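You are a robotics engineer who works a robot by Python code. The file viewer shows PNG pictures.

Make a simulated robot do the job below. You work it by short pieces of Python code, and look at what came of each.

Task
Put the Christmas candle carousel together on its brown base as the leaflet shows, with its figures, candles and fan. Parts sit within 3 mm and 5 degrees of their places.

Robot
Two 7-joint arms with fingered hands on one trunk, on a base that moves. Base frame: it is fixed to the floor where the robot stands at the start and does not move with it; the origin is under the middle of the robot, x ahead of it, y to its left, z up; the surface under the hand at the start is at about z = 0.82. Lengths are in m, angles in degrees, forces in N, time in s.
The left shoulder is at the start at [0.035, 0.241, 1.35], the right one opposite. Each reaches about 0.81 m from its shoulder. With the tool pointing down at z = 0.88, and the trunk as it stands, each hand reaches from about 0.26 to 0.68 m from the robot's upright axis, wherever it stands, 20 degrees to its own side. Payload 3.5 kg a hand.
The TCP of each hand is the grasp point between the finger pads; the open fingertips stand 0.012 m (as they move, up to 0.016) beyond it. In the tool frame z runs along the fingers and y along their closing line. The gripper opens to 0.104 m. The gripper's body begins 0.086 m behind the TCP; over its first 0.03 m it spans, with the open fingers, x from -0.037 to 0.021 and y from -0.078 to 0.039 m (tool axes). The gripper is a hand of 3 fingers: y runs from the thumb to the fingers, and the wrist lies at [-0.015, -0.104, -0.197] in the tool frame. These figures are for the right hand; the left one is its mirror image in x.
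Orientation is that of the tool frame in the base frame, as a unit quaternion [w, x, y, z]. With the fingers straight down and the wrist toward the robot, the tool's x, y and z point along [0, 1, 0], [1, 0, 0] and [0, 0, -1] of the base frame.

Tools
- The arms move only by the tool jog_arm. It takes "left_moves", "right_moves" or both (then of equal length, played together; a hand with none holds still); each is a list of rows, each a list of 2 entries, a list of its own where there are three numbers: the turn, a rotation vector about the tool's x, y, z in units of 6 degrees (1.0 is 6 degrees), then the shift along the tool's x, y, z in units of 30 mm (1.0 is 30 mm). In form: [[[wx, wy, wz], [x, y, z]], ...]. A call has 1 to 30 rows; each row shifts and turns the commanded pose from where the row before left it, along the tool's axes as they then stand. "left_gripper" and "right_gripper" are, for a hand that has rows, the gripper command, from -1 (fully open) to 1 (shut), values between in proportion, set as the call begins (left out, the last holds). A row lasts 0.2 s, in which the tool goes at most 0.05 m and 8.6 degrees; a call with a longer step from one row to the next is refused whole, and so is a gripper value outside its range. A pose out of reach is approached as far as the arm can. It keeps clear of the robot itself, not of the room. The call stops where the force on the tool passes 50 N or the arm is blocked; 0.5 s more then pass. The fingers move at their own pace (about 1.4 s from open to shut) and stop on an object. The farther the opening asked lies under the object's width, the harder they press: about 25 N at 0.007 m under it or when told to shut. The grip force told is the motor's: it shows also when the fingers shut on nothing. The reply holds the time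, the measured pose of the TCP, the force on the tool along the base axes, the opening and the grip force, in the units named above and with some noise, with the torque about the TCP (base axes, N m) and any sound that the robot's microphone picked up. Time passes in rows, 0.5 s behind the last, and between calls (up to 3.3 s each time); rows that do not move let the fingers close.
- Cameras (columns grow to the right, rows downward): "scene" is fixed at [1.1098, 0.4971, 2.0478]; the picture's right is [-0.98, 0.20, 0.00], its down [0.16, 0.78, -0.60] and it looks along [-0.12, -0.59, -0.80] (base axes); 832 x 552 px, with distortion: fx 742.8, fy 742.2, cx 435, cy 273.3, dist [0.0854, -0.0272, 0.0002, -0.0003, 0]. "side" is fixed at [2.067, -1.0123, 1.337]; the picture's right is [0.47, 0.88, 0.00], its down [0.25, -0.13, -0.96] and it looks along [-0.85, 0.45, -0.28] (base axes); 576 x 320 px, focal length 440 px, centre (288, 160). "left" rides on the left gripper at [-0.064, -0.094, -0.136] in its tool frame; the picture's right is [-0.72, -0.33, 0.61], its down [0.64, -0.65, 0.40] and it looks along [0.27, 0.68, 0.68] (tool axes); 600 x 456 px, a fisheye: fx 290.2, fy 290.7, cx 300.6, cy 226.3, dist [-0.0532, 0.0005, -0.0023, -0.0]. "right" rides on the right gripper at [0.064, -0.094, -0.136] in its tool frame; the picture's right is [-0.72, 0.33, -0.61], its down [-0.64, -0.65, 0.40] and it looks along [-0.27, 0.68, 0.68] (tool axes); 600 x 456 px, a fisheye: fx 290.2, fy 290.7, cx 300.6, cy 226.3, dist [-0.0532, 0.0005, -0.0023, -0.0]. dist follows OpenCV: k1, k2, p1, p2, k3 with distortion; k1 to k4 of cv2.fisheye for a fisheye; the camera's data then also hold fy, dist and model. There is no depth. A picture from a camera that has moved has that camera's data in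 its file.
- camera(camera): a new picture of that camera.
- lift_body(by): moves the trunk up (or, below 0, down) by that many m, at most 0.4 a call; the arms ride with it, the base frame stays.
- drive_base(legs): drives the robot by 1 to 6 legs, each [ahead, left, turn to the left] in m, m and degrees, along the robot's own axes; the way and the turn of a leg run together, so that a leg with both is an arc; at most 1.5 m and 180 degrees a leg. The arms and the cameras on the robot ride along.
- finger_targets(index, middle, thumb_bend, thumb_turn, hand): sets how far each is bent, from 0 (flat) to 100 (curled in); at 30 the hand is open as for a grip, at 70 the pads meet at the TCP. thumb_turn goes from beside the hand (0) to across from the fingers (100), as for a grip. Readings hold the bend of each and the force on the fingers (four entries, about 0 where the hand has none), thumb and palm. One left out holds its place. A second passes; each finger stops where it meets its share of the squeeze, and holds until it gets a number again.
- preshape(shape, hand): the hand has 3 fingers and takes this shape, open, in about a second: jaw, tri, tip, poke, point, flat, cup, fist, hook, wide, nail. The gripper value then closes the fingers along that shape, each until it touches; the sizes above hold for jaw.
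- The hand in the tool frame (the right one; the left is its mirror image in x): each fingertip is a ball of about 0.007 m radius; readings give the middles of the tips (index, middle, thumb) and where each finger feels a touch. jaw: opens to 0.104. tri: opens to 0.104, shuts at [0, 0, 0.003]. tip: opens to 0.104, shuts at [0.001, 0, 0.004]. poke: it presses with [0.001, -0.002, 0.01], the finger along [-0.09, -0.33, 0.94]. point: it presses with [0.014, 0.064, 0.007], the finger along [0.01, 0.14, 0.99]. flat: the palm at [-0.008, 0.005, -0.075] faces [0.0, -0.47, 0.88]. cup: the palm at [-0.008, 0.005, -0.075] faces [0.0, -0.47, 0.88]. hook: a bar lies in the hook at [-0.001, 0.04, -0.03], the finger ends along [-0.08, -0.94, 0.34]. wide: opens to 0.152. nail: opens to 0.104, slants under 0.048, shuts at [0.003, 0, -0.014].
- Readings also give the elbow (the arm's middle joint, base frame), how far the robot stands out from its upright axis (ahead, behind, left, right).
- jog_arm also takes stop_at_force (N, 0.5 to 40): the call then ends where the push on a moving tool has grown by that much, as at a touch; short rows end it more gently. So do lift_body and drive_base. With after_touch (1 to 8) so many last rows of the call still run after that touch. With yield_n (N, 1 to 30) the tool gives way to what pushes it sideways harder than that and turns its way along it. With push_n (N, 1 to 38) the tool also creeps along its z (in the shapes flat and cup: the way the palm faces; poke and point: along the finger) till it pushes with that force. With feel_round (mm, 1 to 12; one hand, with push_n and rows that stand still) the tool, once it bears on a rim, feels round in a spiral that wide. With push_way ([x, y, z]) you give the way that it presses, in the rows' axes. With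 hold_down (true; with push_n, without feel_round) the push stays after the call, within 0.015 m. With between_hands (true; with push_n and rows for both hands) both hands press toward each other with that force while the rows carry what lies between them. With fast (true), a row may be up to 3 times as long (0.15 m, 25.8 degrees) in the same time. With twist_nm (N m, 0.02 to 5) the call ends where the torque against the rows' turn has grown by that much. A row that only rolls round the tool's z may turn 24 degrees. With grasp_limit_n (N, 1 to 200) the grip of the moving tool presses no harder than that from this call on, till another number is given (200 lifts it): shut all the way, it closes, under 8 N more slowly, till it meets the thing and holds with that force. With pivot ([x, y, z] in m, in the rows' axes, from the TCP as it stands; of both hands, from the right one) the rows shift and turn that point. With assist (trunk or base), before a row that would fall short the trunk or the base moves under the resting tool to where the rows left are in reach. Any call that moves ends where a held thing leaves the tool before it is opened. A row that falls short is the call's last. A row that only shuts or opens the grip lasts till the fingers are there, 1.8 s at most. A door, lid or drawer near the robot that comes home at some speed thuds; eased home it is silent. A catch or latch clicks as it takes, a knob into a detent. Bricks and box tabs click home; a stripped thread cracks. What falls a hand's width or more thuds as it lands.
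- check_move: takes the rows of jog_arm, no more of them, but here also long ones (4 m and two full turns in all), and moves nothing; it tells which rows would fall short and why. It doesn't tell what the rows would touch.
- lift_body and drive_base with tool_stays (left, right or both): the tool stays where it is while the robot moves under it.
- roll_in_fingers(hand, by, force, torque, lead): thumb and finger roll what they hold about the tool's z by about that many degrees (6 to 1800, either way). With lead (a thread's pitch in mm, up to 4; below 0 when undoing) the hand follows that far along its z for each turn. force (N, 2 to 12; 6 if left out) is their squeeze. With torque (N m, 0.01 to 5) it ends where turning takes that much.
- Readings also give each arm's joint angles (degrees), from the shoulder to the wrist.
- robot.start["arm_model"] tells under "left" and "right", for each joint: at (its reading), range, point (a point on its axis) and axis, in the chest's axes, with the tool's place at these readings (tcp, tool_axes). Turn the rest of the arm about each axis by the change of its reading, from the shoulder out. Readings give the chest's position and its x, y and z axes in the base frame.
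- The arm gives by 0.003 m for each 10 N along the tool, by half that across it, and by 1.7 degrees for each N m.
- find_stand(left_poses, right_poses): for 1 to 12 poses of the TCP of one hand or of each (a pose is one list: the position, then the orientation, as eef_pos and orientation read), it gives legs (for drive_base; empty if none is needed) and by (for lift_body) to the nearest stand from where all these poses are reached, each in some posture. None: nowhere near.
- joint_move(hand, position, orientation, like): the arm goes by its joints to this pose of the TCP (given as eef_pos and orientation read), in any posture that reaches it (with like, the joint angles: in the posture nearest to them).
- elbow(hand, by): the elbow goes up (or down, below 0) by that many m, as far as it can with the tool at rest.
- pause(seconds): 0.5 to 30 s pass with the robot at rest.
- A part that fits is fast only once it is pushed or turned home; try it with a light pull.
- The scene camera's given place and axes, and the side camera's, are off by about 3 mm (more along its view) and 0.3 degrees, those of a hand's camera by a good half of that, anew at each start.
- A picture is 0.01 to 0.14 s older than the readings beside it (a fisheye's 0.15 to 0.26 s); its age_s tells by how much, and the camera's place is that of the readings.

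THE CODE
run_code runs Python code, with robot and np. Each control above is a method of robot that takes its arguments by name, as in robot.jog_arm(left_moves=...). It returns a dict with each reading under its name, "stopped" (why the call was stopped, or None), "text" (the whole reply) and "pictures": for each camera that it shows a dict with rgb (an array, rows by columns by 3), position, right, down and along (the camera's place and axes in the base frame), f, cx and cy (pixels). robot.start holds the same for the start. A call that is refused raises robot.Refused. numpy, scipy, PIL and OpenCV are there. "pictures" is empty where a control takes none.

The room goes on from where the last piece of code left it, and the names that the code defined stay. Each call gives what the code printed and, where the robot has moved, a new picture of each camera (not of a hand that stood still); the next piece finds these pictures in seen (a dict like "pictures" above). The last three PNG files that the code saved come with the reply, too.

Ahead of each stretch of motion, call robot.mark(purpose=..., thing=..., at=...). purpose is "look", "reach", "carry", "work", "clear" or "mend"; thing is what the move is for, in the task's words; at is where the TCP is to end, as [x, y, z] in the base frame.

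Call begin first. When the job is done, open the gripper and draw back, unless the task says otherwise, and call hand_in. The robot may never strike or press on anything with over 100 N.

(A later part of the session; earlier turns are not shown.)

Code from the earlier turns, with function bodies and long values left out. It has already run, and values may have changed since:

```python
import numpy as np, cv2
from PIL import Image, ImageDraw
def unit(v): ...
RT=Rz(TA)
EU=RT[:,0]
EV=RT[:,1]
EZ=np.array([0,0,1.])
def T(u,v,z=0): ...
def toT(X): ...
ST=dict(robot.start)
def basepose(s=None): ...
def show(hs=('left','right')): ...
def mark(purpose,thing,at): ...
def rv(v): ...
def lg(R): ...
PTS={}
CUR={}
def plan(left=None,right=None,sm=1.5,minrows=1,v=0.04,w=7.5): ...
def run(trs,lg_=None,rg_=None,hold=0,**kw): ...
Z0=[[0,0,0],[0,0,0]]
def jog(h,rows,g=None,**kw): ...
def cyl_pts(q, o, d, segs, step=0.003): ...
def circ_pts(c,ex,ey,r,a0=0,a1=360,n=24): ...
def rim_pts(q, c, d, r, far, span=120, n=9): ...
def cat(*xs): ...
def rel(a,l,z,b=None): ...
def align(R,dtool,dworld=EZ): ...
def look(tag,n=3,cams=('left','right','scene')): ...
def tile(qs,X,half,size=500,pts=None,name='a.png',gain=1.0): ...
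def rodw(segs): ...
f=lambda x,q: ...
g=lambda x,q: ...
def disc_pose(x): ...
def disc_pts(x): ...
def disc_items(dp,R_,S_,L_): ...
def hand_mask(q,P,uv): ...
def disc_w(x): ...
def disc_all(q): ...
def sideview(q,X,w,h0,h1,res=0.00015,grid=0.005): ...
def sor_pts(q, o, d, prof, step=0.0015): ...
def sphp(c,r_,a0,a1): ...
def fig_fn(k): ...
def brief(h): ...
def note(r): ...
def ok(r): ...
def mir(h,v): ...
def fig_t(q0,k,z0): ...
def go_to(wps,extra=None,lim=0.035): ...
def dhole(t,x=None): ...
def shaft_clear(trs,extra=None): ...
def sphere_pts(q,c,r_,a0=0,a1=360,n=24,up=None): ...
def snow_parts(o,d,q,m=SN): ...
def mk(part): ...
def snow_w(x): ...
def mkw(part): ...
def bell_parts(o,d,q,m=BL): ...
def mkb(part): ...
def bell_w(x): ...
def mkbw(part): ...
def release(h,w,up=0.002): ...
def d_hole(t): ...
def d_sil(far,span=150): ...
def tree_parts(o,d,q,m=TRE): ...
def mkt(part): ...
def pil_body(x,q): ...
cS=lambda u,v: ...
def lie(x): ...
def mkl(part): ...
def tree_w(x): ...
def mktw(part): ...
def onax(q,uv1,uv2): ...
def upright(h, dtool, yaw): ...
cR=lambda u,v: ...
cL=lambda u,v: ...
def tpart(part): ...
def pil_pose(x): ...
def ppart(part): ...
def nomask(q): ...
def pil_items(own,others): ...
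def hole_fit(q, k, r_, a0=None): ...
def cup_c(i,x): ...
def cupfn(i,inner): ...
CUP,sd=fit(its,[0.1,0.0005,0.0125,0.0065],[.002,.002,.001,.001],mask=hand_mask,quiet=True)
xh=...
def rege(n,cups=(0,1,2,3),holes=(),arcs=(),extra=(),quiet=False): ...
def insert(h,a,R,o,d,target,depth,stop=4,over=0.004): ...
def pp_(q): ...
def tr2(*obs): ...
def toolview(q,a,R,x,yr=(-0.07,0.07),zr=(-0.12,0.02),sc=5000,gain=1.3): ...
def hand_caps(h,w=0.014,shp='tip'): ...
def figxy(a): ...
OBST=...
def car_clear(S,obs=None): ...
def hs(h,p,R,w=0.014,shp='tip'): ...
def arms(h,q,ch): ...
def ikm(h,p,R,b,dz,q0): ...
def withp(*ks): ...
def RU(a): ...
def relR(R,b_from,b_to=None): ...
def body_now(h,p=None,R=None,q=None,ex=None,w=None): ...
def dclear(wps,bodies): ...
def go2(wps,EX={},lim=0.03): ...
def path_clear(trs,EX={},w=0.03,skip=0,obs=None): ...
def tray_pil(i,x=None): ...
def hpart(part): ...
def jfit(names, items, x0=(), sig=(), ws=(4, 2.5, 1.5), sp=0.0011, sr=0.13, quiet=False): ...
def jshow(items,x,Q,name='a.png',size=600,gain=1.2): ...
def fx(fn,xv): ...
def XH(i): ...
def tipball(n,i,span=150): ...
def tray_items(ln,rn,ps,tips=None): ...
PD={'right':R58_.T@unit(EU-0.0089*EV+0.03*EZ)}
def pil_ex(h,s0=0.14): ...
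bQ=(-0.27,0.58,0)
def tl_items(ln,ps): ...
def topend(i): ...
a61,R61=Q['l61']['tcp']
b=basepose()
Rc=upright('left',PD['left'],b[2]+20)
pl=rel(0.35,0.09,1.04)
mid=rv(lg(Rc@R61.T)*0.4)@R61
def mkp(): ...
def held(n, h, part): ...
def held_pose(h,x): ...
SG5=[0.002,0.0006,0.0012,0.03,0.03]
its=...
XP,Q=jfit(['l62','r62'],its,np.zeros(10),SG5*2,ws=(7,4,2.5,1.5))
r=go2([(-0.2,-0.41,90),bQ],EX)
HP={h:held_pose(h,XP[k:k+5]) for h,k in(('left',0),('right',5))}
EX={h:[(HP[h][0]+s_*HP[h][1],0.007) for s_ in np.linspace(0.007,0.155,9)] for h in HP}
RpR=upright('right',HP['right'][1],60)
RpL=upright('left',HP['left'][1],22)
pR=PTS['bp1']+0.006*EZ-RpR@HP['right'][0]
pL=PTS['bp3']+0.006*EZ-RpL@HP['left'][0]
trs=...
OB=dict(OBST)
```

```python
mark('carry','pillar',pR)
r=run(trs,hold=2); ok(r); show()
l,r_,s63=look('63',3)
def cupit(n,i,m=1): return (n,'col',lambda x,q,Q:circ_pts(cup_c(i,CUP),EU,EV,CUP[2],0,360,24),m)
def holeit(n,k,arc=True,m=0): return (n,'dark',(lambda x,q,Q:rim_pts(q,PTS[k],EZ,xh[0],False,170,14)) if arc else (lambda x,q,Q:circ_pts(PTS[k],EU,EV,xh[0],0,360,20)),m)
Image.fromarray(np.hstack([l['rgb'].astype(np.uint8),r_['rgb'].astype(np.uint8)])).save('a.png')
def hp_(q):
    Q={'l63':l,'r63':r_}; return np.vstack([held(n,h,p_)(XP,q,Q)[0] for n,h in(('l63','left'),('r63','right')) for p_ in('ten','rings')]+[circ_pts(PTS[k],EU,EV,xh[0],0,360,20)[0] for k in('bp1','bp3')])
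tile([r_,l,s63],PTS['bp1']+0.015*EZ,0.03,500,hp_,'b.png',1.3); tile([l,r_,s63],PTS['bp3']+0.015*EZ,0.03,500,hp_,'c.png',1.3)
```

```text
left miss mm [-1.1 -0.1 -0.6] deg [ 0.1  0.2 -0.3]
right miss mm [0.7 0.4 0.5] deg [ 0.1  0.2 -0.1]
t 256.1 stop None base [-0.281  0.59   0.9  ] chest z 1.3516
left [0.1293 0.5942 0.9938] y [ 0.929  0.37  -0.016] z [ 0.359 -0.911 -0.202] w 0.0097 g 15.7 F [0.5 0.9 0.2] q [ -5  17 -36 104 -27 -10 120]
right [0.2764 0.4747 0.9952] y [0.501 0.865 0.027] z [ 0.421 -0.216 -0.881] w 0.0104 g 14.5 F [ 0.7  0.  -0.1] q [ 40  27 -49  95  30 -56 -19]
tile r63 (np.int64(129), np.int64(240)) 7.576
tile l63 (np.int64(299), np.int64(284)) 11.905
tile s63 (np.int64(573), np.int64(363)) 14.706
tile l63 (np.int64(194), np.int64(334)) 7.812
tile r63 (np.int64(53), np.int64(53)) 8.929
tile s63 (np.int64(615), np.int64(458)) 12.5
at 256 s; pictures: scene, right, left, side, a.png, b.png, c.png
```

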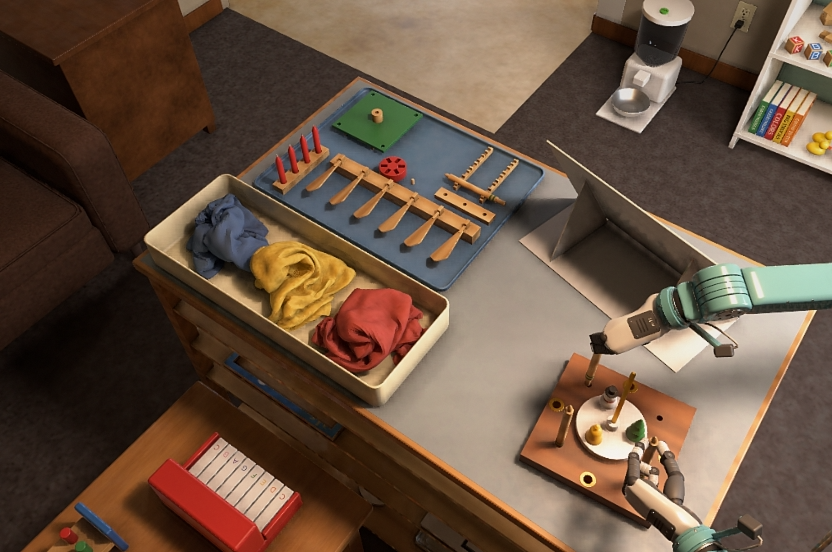

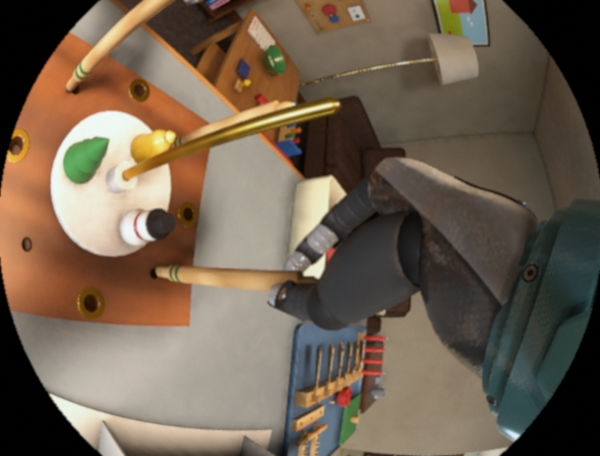

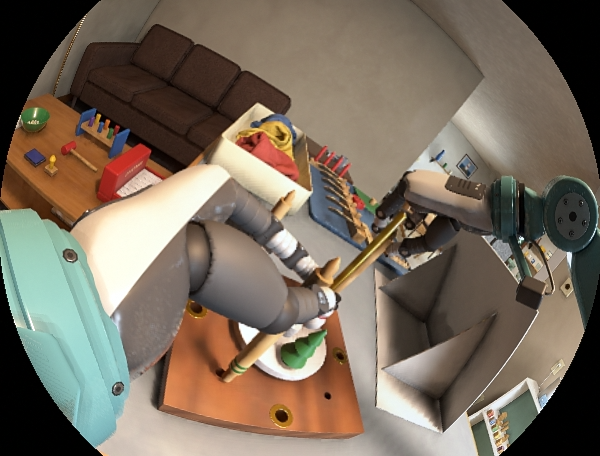

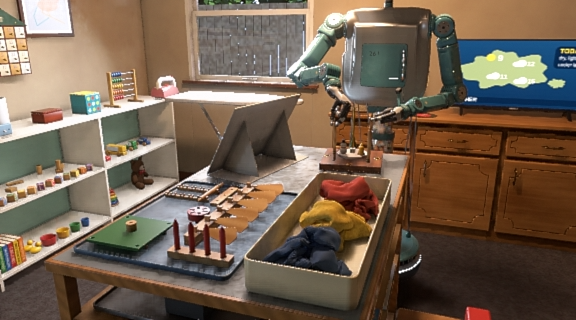

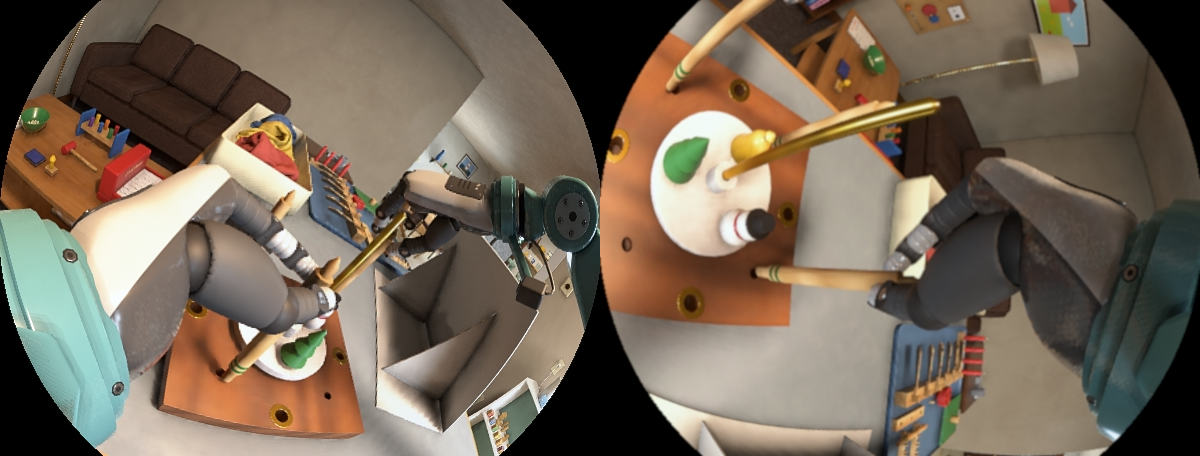

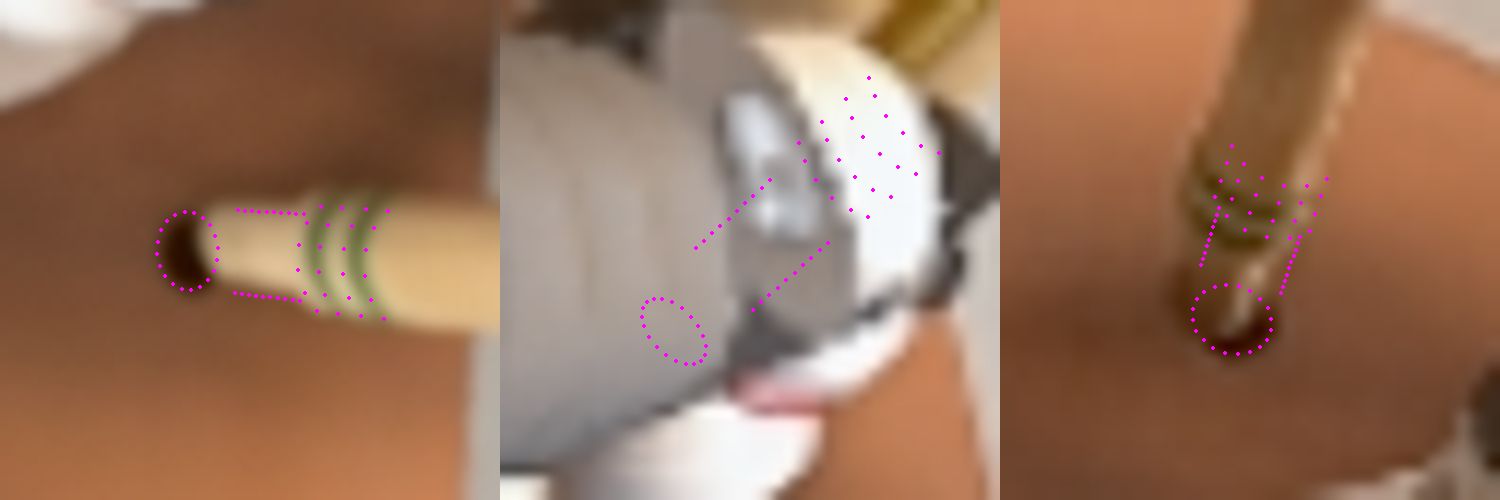

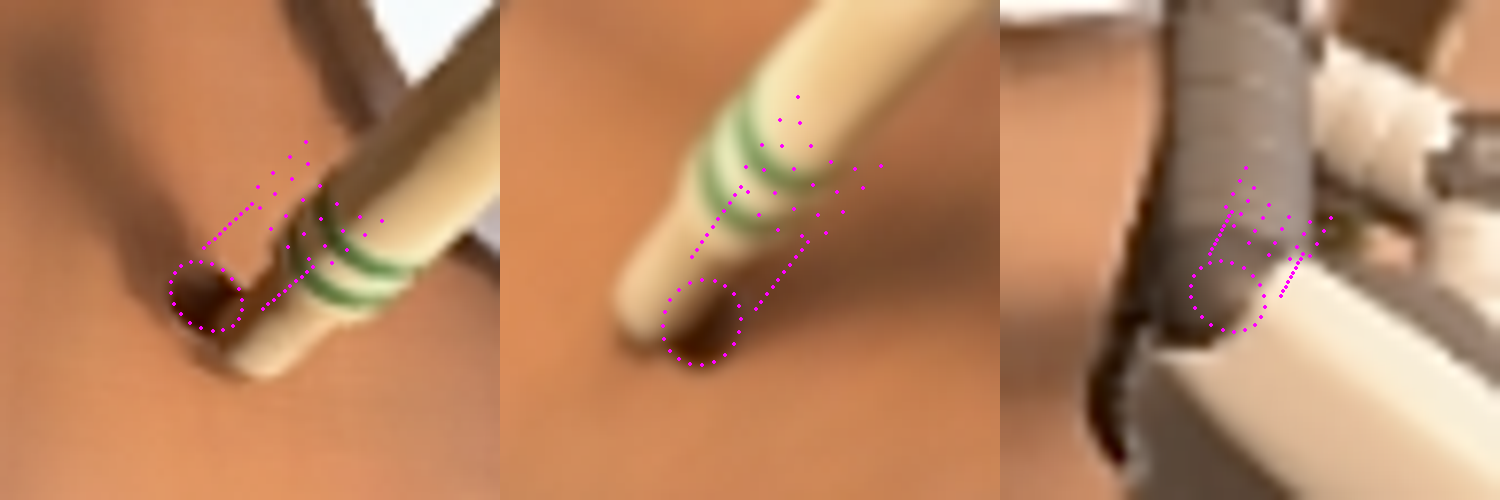

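```python
brief('left'); brief('right')
def wp(part,k): return lambda x,q,Q:ppart(part)(x[k:k+5],q)
fL=tr2((l,(194+255/7.812,334+362/7.812)),(r_,(53+(647-500)/8.929,53+312/8.929)))
x0=np.r_[toT(fL),0.04,0.03,toT(PTS['bp1'])+[0.001,0,0.004],0,0]
its=[cupit('l63',2),cupit('l63',3),cupit('l63',1),holeit('l63','bp3',False),holeit('l63','bp4',False),cupit('r63',0),cupit('r63',1),cupit('r63',3),holeit('r63','bp4',False),holeit('r63','bp1')]
its+=[('l63','col',wp(p_,0),0) for p_ in('ten','pin')]+[('l63','col',wp('low',0),1),('l63','GR',wp('rings',0),0)]+[('r63','col',wp(p_,0),0) for p_ in('ten','low','end')]+[('r63','GR',wp('rings',0),0)]
its+=[('r63','col',wp(p_,5),1) for p_ in('ten','low','up','end')]+[('r63','GR',wp('rings',5),0),(s63,'col',wp('low',5),0,0.7),(s63,'col',wp('ten',5),0,0.7)]
def pinch(n,k):
    return None
x,Q=jfit(['l63','r63'],its,x0,[.004,.004,.004,.05,.05]*2,ws=(6,4,2.5,1.5)); jshow(its,x,Q,size=600); X63=x; Q63=Q
for h,k,hk in(('left',0,'bp3'),('right',5,'bp1')):
    o,d=pil_pose(x[k:k+5]); a,R=Q[h[0]+'63']['tcp']; c=a+R@np.array([0,-0.0005,0.0035]); s_=(c-o)@d
    print(h,'foot-hole',((o-PTS[hk])@RT).round(4),'lean',np.degrees(x[k+3:k+5]).round(1),'s at pinch %.4f'%s_,'axis in tool',(R.T@(o+s_*d-a)).round(4),(R.T@d).round(3))
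```

```text
left w 0.0097 g 15.7 ff [13.2, 0.0, 0.0, 0.0, 13.1, 0.0] tips [[-0.0016, 0.0109, 0.0041], [0.0091, -0.0021, -0.0587], [-0.0004, -0.0109, 0.0035]] touch [[-0.0016, 0.0075, 0.0045], None, [-0.0009, -0.0054, 0.003]] F [ 0.3  0.3 -0.2]
right w 0.0104 g 14.5 ff [13.2, 0.0, 0.0, 0.0, 13.3, 0.0] tips [[0.0014, 0.0107, 0.0044], [-0.0089, -0.0023, -0.0574], [0.0013, -0.0123, 0.0028]] touch [[0.0007, 0.0065, 0.0035], None, [0.0003, -0.0073, 0.0027]] F [ 0.4  0.2 -0.4]
tri [0.1242 0.5859 0.8533] miss mm [1.8, 1.8]
jfit ['19/24', '16/24', '0/24', '13/20', '15/20', '17/24', '21/24', '19/24', '20/20', '14/14', '18/20', '14/18', '23/30', '19/24', '19/20', '19/30', '8/8', '17/24', '13/20', '23/30', '28/38', '8/8', '19/24', '12/30', '15/20']
  l63 [ 0.5 -0.4 -0.3] [-0.01  0.13  0.04] sd [0.3 0.4 0.5]
  r63 [-0.6  0.1 -0.9] [0.1  0.04 0.05] sd [0.3 0.3 0.3]
  x [ 0.1238  0.5877  0.8556  0.0647  0.0201  0.2788  0.4755  0.8518  0.0097 -0.0122] sd [0.0002 0.0002 0.0003 0.0036 0.0029 0.0003 0.0002 0.0004 0.0063 0.0023]
left foot-hole [-0.0077 -0.0043  0.006 ] lean [3.7 1.2] s at pinch 0.1371 axis in tool [0.     0.0007 0.0038] [-0.979  0.052 -0.198]
right foot-hole [0.0031 0.0024 0.0025] lean [ 0.6 -0.7] s at pinch 0.1403 axis in tool [-0.0024  0.0015  0.0049] [-0.486  0.022 -0.874]
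at 256 s; pictures: a.png
```

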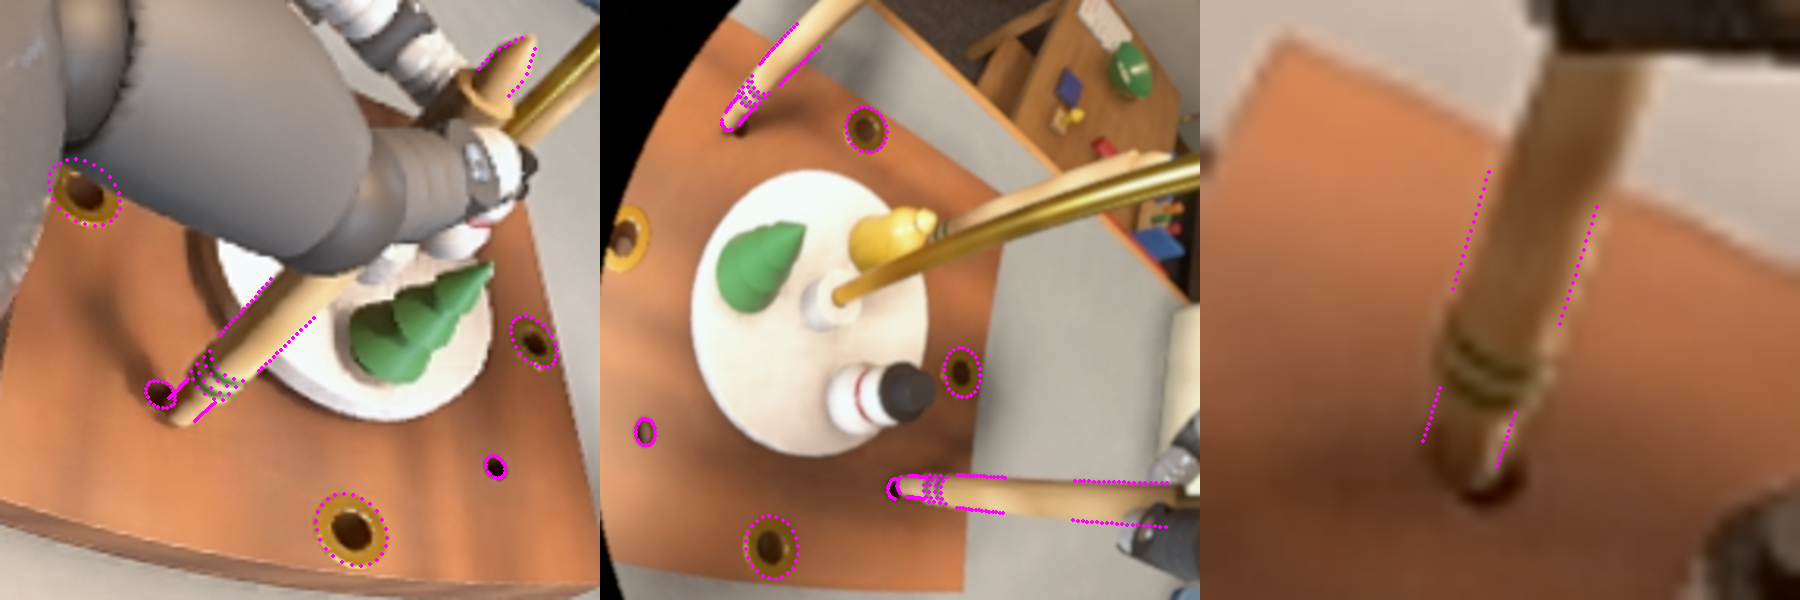

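```python
def held(n,h,part):
    k=0 if h=='left' else 5
    def fn(x,q,Q):
        a,R=Q[n]['tcp']; o,d=held_pose(h,x[k:k+5]); o=a+R@o; d=R@d
        if part=='ten': return cyl_pts(q,o,d,[(0.003,0.017,.005,.005)],0.0015)
        if part=='low': return cyl_pts(q,o,d,[(0.041,0.075,.007,.007)],0.002)
        if part=='up': return cyl_pts(q,o,d,[(0.078,0.125,.007,.007)],0.003)
        if part=='end': return rim_pts(q,o+0.0003*d,d,0.0044,(o-q['position'])@d>0,110,8)
        if part=='pin': return cyl_pts(q,o,d,[(0.149,0.153,.004,.004),(0.155,0.160,.0036,.0016)],0.0012)
        if part=='rings': return cat(*[(lambda P,N,Tn:(P,np.tile(sg*d,(len(P),1)),Tn))(*rim_pts(q,o+s*d,d,0.0071,False,110,6)) for s,sg in((0.0258,-1),(0.0298,1),(0.0342,-1),(0.0382,1))])
    return fn
def both_items(ln,rn,sv,L=True,R_=True):
    its=[cupit(ln,2),cupit(ln,3),holeit(ln,'bp4',False),cupit(rn,0),cupit(rn,1),cupit(rn,3),holeit(rn,'bp4',False)]
    if L: its+=[(ln,'col',held(ln,'left',p_),0) for p_ in('ten','pin')]+[(ln,'col',held(ln,'left','low'),1),(ln,'GR',held(ln,'left','rings'),0)]+[(rn,'col',held(ln,'left',p_),0) for p_ in('ten','low','up')]+[(rn,'GR',held(ln,'left','rings'),0)]
    if R_: its+=[(rn,'col',held(rn,'right',p_),1) for p_ in('ten','low','up')]+[(rn,'GR',held(rn,'right','rings'),0),(sv,'col',held(rn,'right','low'),0,0.7),(sv,'col',held(rn,'right','ten'),0,0.7),(sv,'GR',held(rn,'right','rings'),0,0.7)]
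    return its
def rep(x,Q,h,hk):
    k=0 if h=='left' else 5; n=[n for n in Q if n[0]==h[0]][0]; a,R=Q[n]['tcp']; ot,dt_=held_pose(h,x[k:k+5]); o=a+R@ot; d=R@dt_
    print(h,'foot-hole',((o-PTS[hk])@RT).round(4),'lean',np.degrees((d@RT)[:2]).round(1),'tool',ot.round(4),dt_.round(3)); return a,R,ot,dt_
its=both_items('l63','r63',s63)+[holeit('r63','bp1'),holeit('l63','bp3',False)]
x0=XP.copy(); x0[3]+=0.06
x,Q=jfit(['l63','r63'],its,x0,SG5*2,ws=(6,4,2.5,1.5)); X63=x; Q63=Q
rep(x,Q,'left','bp3'); rep(x,Q,'right','bp1')
def hp_(q): return np.vstack([held(n,h,p_)(x,q,Q)[0] for n,h in zip(Q,('left','right')) for p_ in('ten','rings','end','low')]+[circ_pts(PTS[k],EU,EV,xh[0],0,360,20)[0] for k in('bp1','bp3')])
tile([Q['r63'],s63],PTS['bp1']+0.015*EZ,0.03,600,hp_,'b.png',1.3)
```

```text
jfit ['18/24', '16/24', '15/20', '17/24', '21/24', '19/24', '20/20', '18/20', '14/18', '24/34', '19/24', '19/20', '22/34', '26/32', '17/24', '12/20', '28/34', '31/32', '18/24', '17/34', '15/20', '7/24', '14/14', '12/20']
  l63 [ 0.7 -0.5 -0.4] [-0.    0.13  0.01] sd [0.3 0.4 0.5]
  r63 [-0.5  0.1 -0.9] [0.1  0.07 0.04] sd [0.3 0.3 0.3]
  x [-0.0029  0.0009  0.0001  0.0397 -0.0047 -0.0002  0.0003 -0.0004  0.0107  0.001 ] sd [0.0005 0.0003 0.0003 0.002  0.0026 0.0004 0.0004 0.0005 0.0037 0.0047]
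left foot-hole [-0.0075 -0.0043  0.006 ] lean [3.5 1.3] tool [ 0.1341 -0.0064  0.0309] [-0.978  0.049 -0.201]
right foot-hole [0.0036 0.0024 0.0031] lean [-0.8 -0.8] tool [ 0.0652 -0.0013  0.1272] [-0.469  0.008 -0.883]
tile r63 (np.int64(130), np.int64(241)) 9.091
tile s63 (np.int64(573), np.int64(363)) 17.647
at 256 s; pictures: b.png
```

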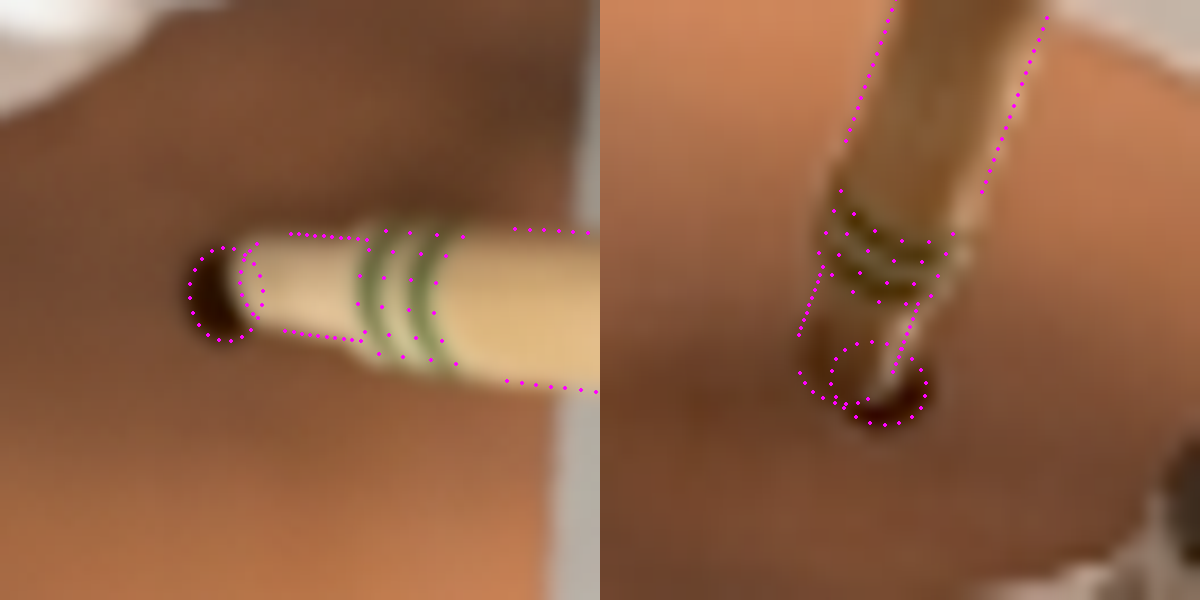

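```python
def over(x,Q,h,hk,z,adj=(0,0,0)):
    a,R,ot,dt_=rep(x,Q,h,hk); CUR[h]=(a,R); Rh=align(R,dt_); return PTS[hk]+z*EZ-Rh@ot+RT@np.array(adj),Rh
pR,RR=over(x,Q,'right','bp1',0.002,(0.0005,0,0)); pL,RL=over(x,Q,'left','bp3',0.0025)
trs=plan(right=[(pR,RR,0.003)],left=[(pL,RL,0.003)],w=2,sm=1)
r=run(trs,hold=2); ok(r); brief('left'); brief('right')
l,r_,s64=look('64',3)
its=both_items('l64','r64',s64)
x,Q=jfit(['l64','r64'],its,X63,SG5*2,ws=(5,3,2,1.5)); X64=x; Q64=Q
rep(x,Q,'left','bp3'); rep(x,Q,'right','bp1')
tile([Q['r64'],s64,Q['l64']],PTS['bp1']+0.015*EZ,0.03,500,hp_,'b.png',1.3); tile([Q['l64'],Q['r64']],PTS['bp3']+0.015*EZ,0.03,500,hp_,'c.png',1.3)
```

```text
right foot-hole [0.0036 0.0024 0.0031] lean [-0.8 -0.8] tool [ 0.0652 -0.0013  0.1272] [-0.469  0.008 -0.883]
left foot-hole [-0.0075 -0.0043  0.006 ] lean [3.5 1.3] tool [ 0.1341 -0.0064  0.0309] [-0.978  0.049 -0.201]
left miss mm [-0.6  0.7 -0.3] deg [ 0.  -0.3 -0. ]
right miss mm [-0.3 -0.5  0.1] deg [ 0.1 -0.2  0. ]
left w 0.0077 g 14.7 ff [13.2, 0.1, 0.1, 0.1, 13.2, 0.1] tips [[-0.0016, 0.0109, 0.0041], [0.0091, -0.0021, -0.0587], [-0.0031, -0.0117, 0.003]] touch [[-0.0013, 0.007, 0.0041], None, [-0.0016, -0.007, 0.0034]] F [ 0.2 -0.1 -0.3]
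right w 0.0104 g 15.3 ff [13.2, 0.0, 0.1, 0.1, 13.1, 0.0] tips [[0.0014, 0.0107, 0.0044], [-0.0089, -0.0023, -0.0574], [0.0013, -0.0123, 0.0028]] touch [[-0.0002, 0.0074, 0.0042], None, [0.0006, -0.0076, 0.0028]] F [ 0.4 -0.3 -0.1]
jfit ['19/24', '16/24', '20/20', '13/24', '21/24', '18/24', '20/20', '18/20', '18/18', '25/34', '20/24', '17/20', '21/34', '26/32', '17/24', '17/20', '26/34', '31/32', '18/24', '16/34', '12/20', '9/24']
  l64 [-0.5 -1.7 -0.3] [-0.02  0.04 -0.12] sd [0.3 0.5 0.5]
  r64 [-0.5 -0.2 -0.9] [0.04 0.02 0.01] sd [0.3 0.3 0.3]
  x [-0.0034  0.0008 -0.001   0.0858 -0.0055  0.0002  0.0006 -0.0009  0.0121 -0.0014] sd [0.0006 0.0003 0.0004 0.002  0.0026 0.0004 0.0004 0.0005 0.0038 0.0048]
left foot-hole [-0.0063 -0.0048  0.0028] lean [2.3 1. ] tool [ 0.1331 -0.0127  0.0317] [-0.975  0.095 -0.199]
right foot-hole [ 0.0001 -0.0003  0.001 ] lean [0.1 0.1] tool [ 0.0653 -0.0012  0.1276] [-0.471  0.009 -0.882]
tile r64 (np.int64(136), np.int64(240)) 7.812
tile s64 (np.int64(573), np.int64(363)) 14.706
tile l64 (np.int64(299), np.int64(290)) 11.905
tile l64 (np.int64(197), np.int64(338)) 7.576
tile r64 (np.int64(57), np.int64(51)) 8.621
at 257 s; pictures: scene, left, side, b.png, c.png
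```

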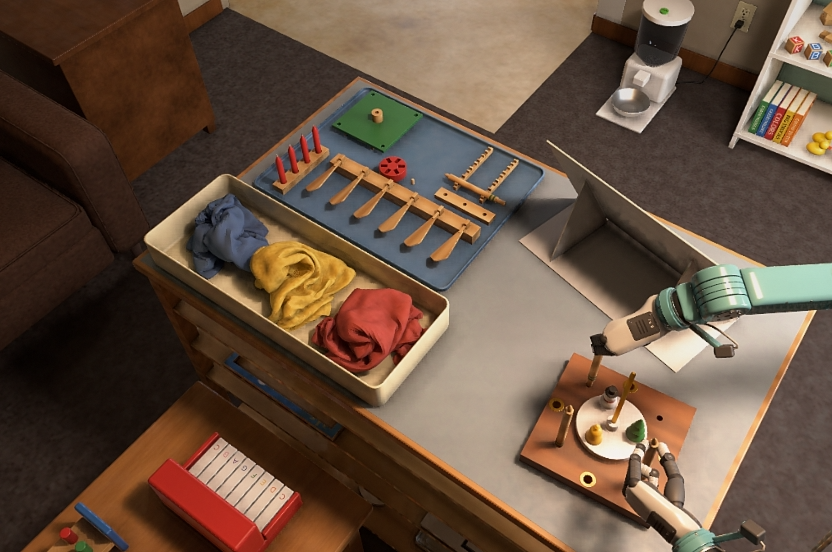

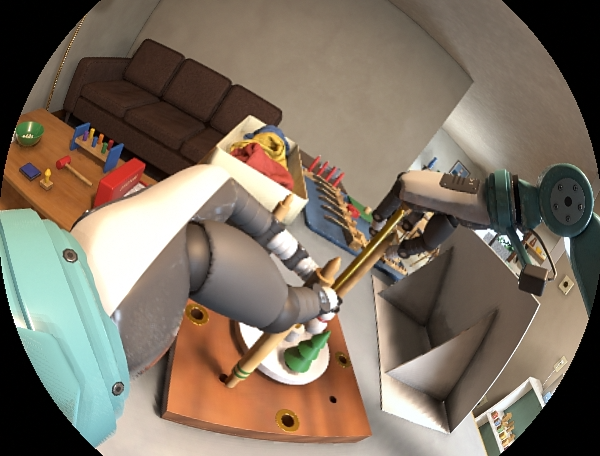

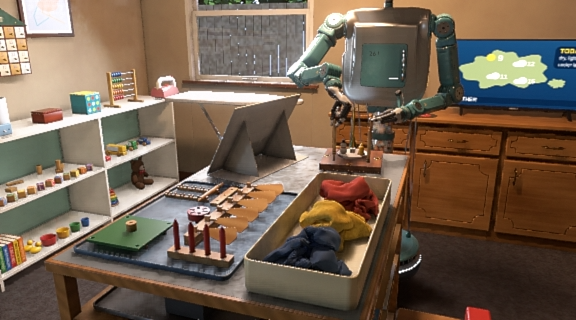

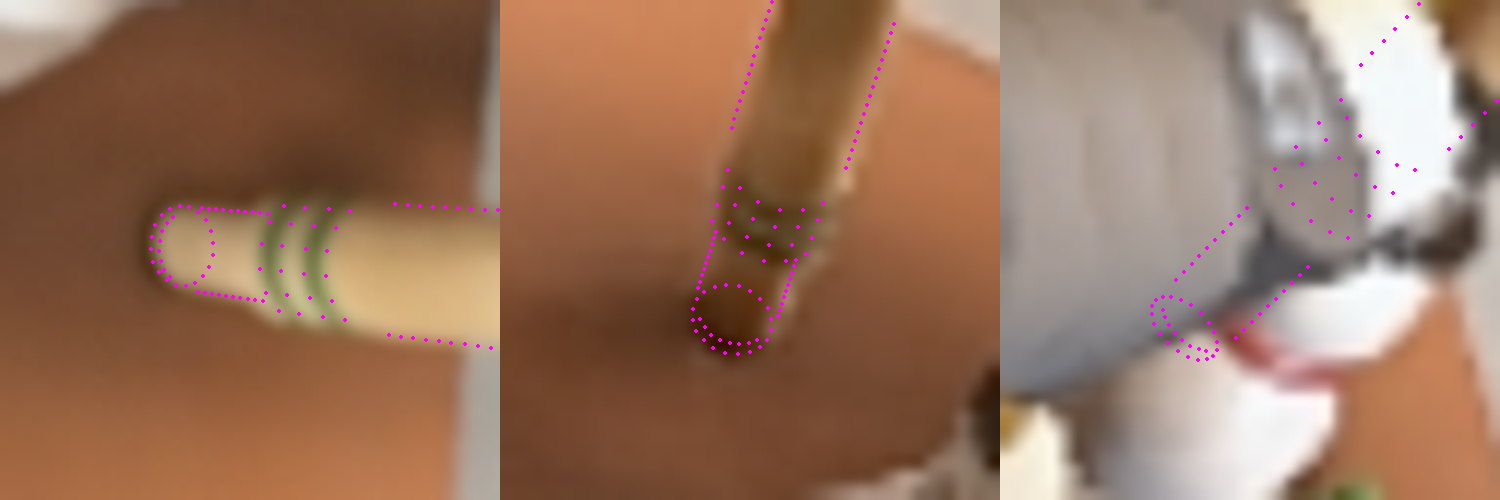

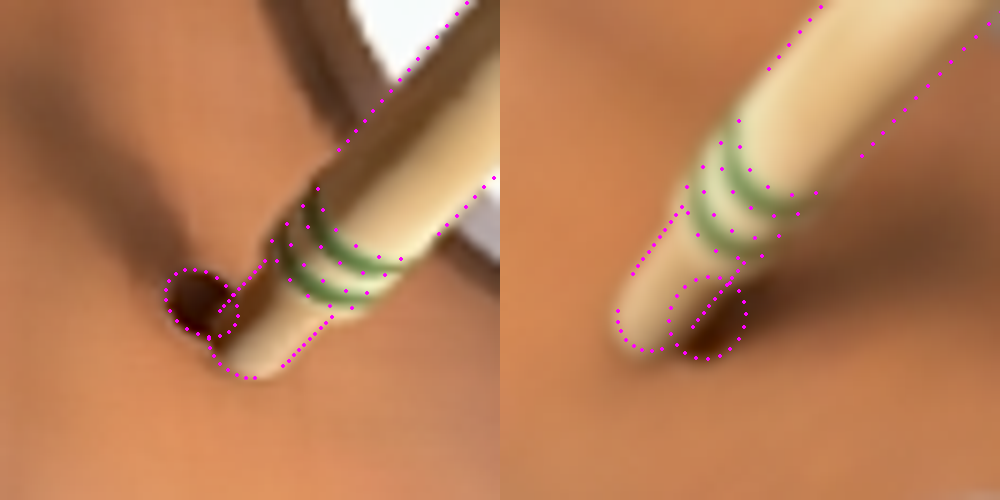

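```python
pR,RR=over(x,Q,'right','bp1',0.0,(0.0002,0.0002,0)); pL,RL=over(x,Q,'left','bp3',0.002)
trs=plan(right=[(pR-0.003*EZ,RR,0.0018),(pR-0.0245*EZ,RR,0.004)],left=[(pL,RL,0.003),(pL+1e-5*EZ,RL,2e-6)],w=2,sm=1)
r=run(trs,hold=1,stop_at_force=3); brief('left'); brief('right')
l,r_,s65=look('65',3)
its=both_items('l65','r65',s65,True,False)
x,Q=jfit(['l65','r65'],its,X64,SG5*2,ws=(6,4,2.5,1.5)); X65=x; Q65=Q
rep(x,Q,'left','bp3'); rep(x,Q,'right','bp1')
tile([Q['r65'],s65],PTS['bp1']+0.015*EZ,0.03,500,hp_,'b.png',1.3); tile([Q['l65'],Q['r65']],PTS['bp3']+0.015*EZ,0.03,500,hp_,'c.png',1.3)
```

```text
right foot-hole [ 0.0001 -0.0003  0.001 ] lean [0.1 0.1] tool [ 0.0653 -0.0012  0.1276] [-0.471  0.009 -0.882]
left foot-hole [-0.0063 -0.0048  0.0028] lean [2.3 1. ] tool [ 0.1331 -0.0127  0.0317] [-0.975  0.095 -0.199]
left miss mm [ 2.   1.7 -0.8] deg [ 0.   0.1 -0.1]
right miss mm [ 2.1 -0.8 22.9] deg [ 0.1 -0.1  0. ]
STOPPED stopped in row 5 (right hand): the force on the tool changed by as much as was asked; the 
left w 0.0087 g 15.0 ff [14.2, 0.0, 0.0, 0.1, 14.1, 0.0] tips [[-0.0016, 0.0109, 0.0041], [0.0091, -0.0021, -0.0587], [-0.0016, -0.0122, 0.003]] touch [[-0.0011, 0.0076, 0.0038], None, [-0.0013, -0.0063, 0.0036]] F [-0.1 -0.5 -1. ]
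right w 0.0105 g 14.5 ff [13.8, 0.1, 0.0, 0.0, 13.8, 0.0] tips [[0.0014, 0.0107, 0.0044], [-0.0089, -0.0023, -0.0574], [-0.0003, -0.0112, 0.0017]] touch [[0.0004, 0.0064, 0.0041], None, [-0.0006, -0.0057, 0.0035]] F [0.4 0.1 1.3]
jfit ['21/24', '17/24', '17/20', '14/24', '23/24', '20/24', '20/20', '16/20', '11/18', '28/34', '19/24', '17/20', '24/34', '24/32', '17/24']
  l65 [-1.2  0.4 -0.2] [-0.04  0.06 -0.01] sd [0.3 0.5 0.5]
  r65 [-0.6  0.7 -1. ] [0.03 0.06 0.03] sd [0.3 0.3 0.3]
  x [-0.0029  0.0003 -0.0002  0.0855  0.0045  0.0002  0.0006 -0.0009  0.0121 -0.0014] sd [0.0006 0.0003 0.0004 0.0021 0.0027 0.002  0.0006 0.0012 0.03   0.03  ]
left foot-hole [0.0007 0.0011 0.0005] lean [-0.2  0.4] tool [ 0.1334 -0.0132  0.0323] [-0.973  0.095 -0.209]
right foot-hole [ 0.0009  0.0008 -0.0023] lean [-0. -0.] tool [ 0.0653 -0.0012  0.1276] [-0.471  0.009 -0.882]
tile r65 (np.int64(136), np.int64(240)) 7.576
tile s65 (np.int64(573), np.int64(363)) 14.706
tile l65 (np.int64(203), np.int64(346)) 7.576
tile r65 (np.int64(58), np.int64(49)) 8.621
at 259 s; pictures: scene, right, side, b.png, c.png
```

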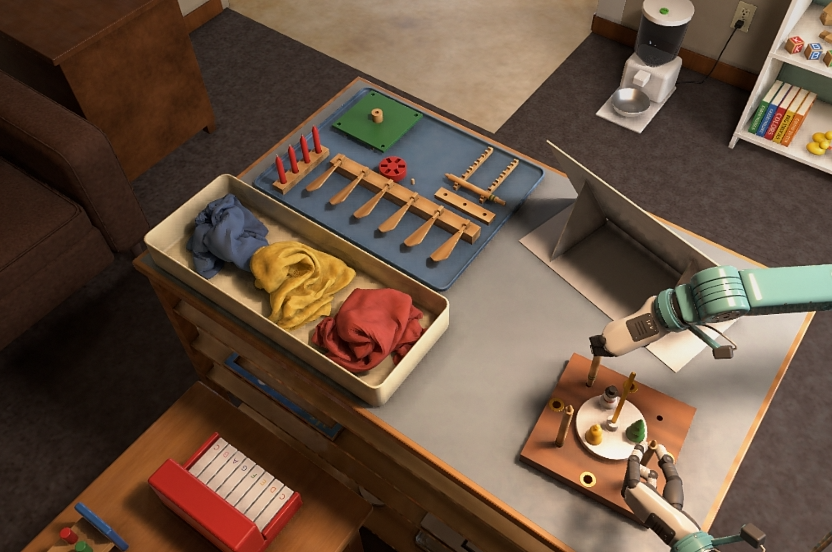

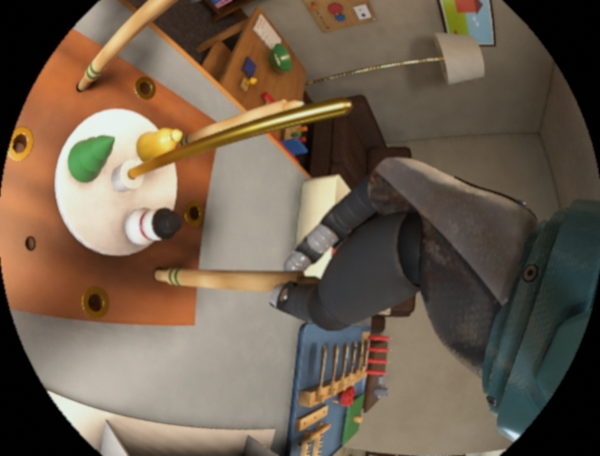

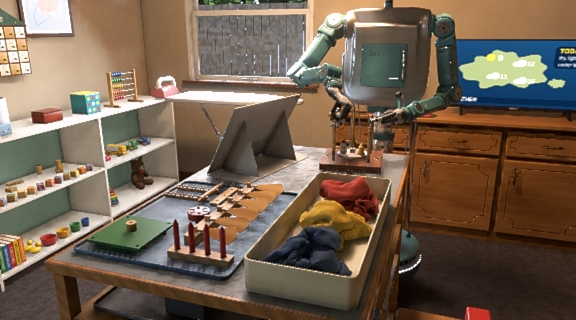

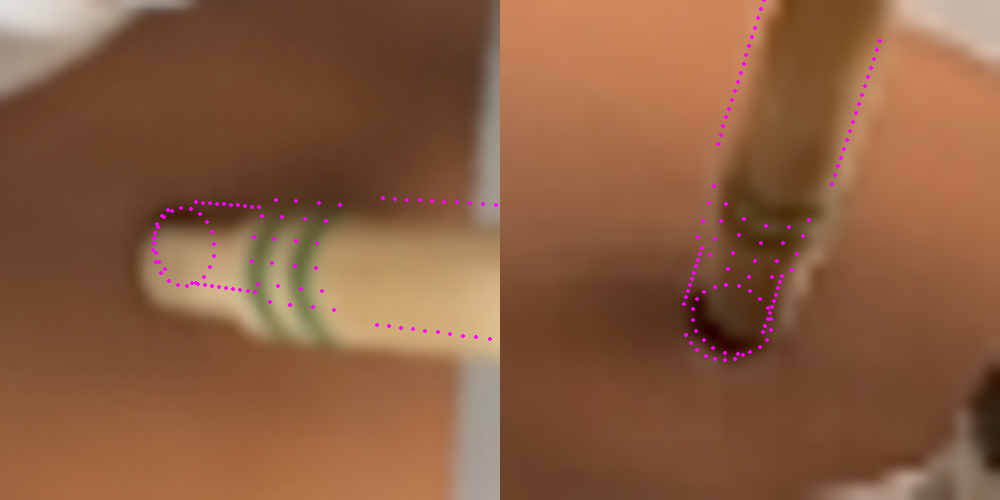

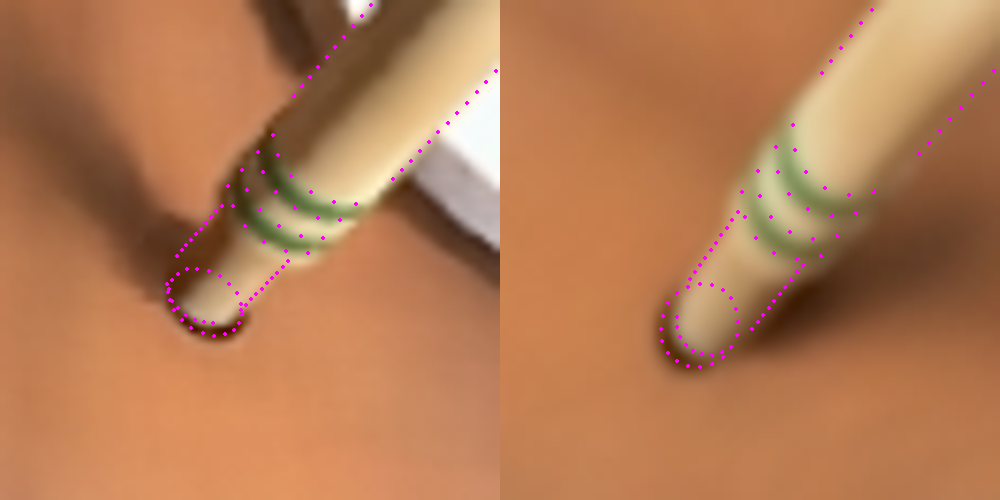

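```python
pL,RL=over(x,Q,'left','bp3',0.0); RL=Q['l65']['tcp'][1]; pL=PTS['bp3']-RL@held_pose('left',x[:5])[0]
mark('carry','pillar',pL-0.022*EZ)
trs=plan(left=[(pL+0.0008*EZ,RL,0.001),(pL-0.003*EZ,RL,0.001),(pL-0.0245*EZ,RL,0.004)],w=2,sm=0.7)
r=run(trs,hold=1,stop_at_force=1.8); brief('left'); brief('right')
l,r_,s66=look('66',3)
its=both_items('l66','r66',s66,False,True)
x0=X65.copy(); x0[8]+=0.025
x,Q=jfit(['l66','r66'],its,x0,SG5*2,ws=(5,3,2,1.5)); X66=x; Q66=Q
rep(x,Q,'left','bp3'); rep(x,Q,'right','bp1')
tile([Q['r66'],s66],PTS['bp1']+0.015*EZ,0.03,500,hp_,'b.png',1.3); tile([Q['l66'],Q['r66']],PTS['bp3']+0.015*EZ,0.03,500,hp_,'c.png',1.3)
```

```text
left foot-hole [0.0007 0.0011 0.0005] lean [-0.2  0.4] tool [ 0.1334 -0.0132  0.0323] [-0.973  0.095 -0.209]
left miss mm [-0.8 -0.   2.8] deg [-0.1  0.  -0.1]
STOPPED stopped in row 13 (left hand): the force on the tool changed by as much as was asked; the 
left w 0.0087 g 15.5 ff [14.3, 0.0, 0.1, 0.0, 14.5, 0.0] tips [[-0.0016, 0.0109, 0.0041], [0.0091, -0.0021, -0.0587], [-0.0008, -0.0123, 0.0022]] touch [[-0.0015, 0.0064, 0.0039], None, [0.0004, -0.0062, 0.0025]] F [-0.7 -0.   1. ]
right w 0.0107 g 15.3 ff [14.1, 0.0, 0.1, 0.0, 14.0, 0.0] tips [[0.0014, 0.0107, 0.0044], [-0.0089, -0.0023, -0.0574], [-0.0009, -0.0115, 0.0018]] touch [[0.0002, 0.0064, 0.0042], None, [0.0, -0.006, 0.003]] F [0.3 0.  1.1]
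jfit ['22/24', '16/24', '18/20', '14/24', '24/24', '20/24', '20/20', '10/20', '26/34', '32/32', '18/24', '18/34', '15/20', '6/24']
  l66 [-0.3 -0.7 -0. ] [-0.04  0.02 -0.01] sd [0.3 0.6 0.6]
  r66 [-0.7  0.5 -1.3] [0.07 0.07 0.03] sd [0.3 0.3 0.3]
  x [-0.0029  0.0003 -0.0002  0.0855  0.0045 -0.      0.0009 -0.0013  0.036   0.0047] sd [0.002  0.0006 0.0012 0.03   0.03   0.0004 0.0004 0.0005 0.0038 0.0048]
left foot-hole [-0.0003 -0.001  -0.0218] lean [-0.2  0.5] tool [ 0.1334 -0.0132  0.0323] [-0.973  0.095 -0.209]
right foot-hole [ 0.0002 -0.0028 -0.002 ] lean [0.4 1.4] tool [ 0.064  -0.0042  0.1279] [-0.466  0.033 -0.884]
tile r66 (np.int64(136), np.int64(240)) 7.576
tile s66 (np.int64(573), np.int64(363)) 14.706
tile l66 (np.int64(209), np.int64(329)) 6.944
tile r66 (np.int64(58), np.int64(49)) 8.621
at 262 s; pictures: scene, left, side, b.png, c.png
```

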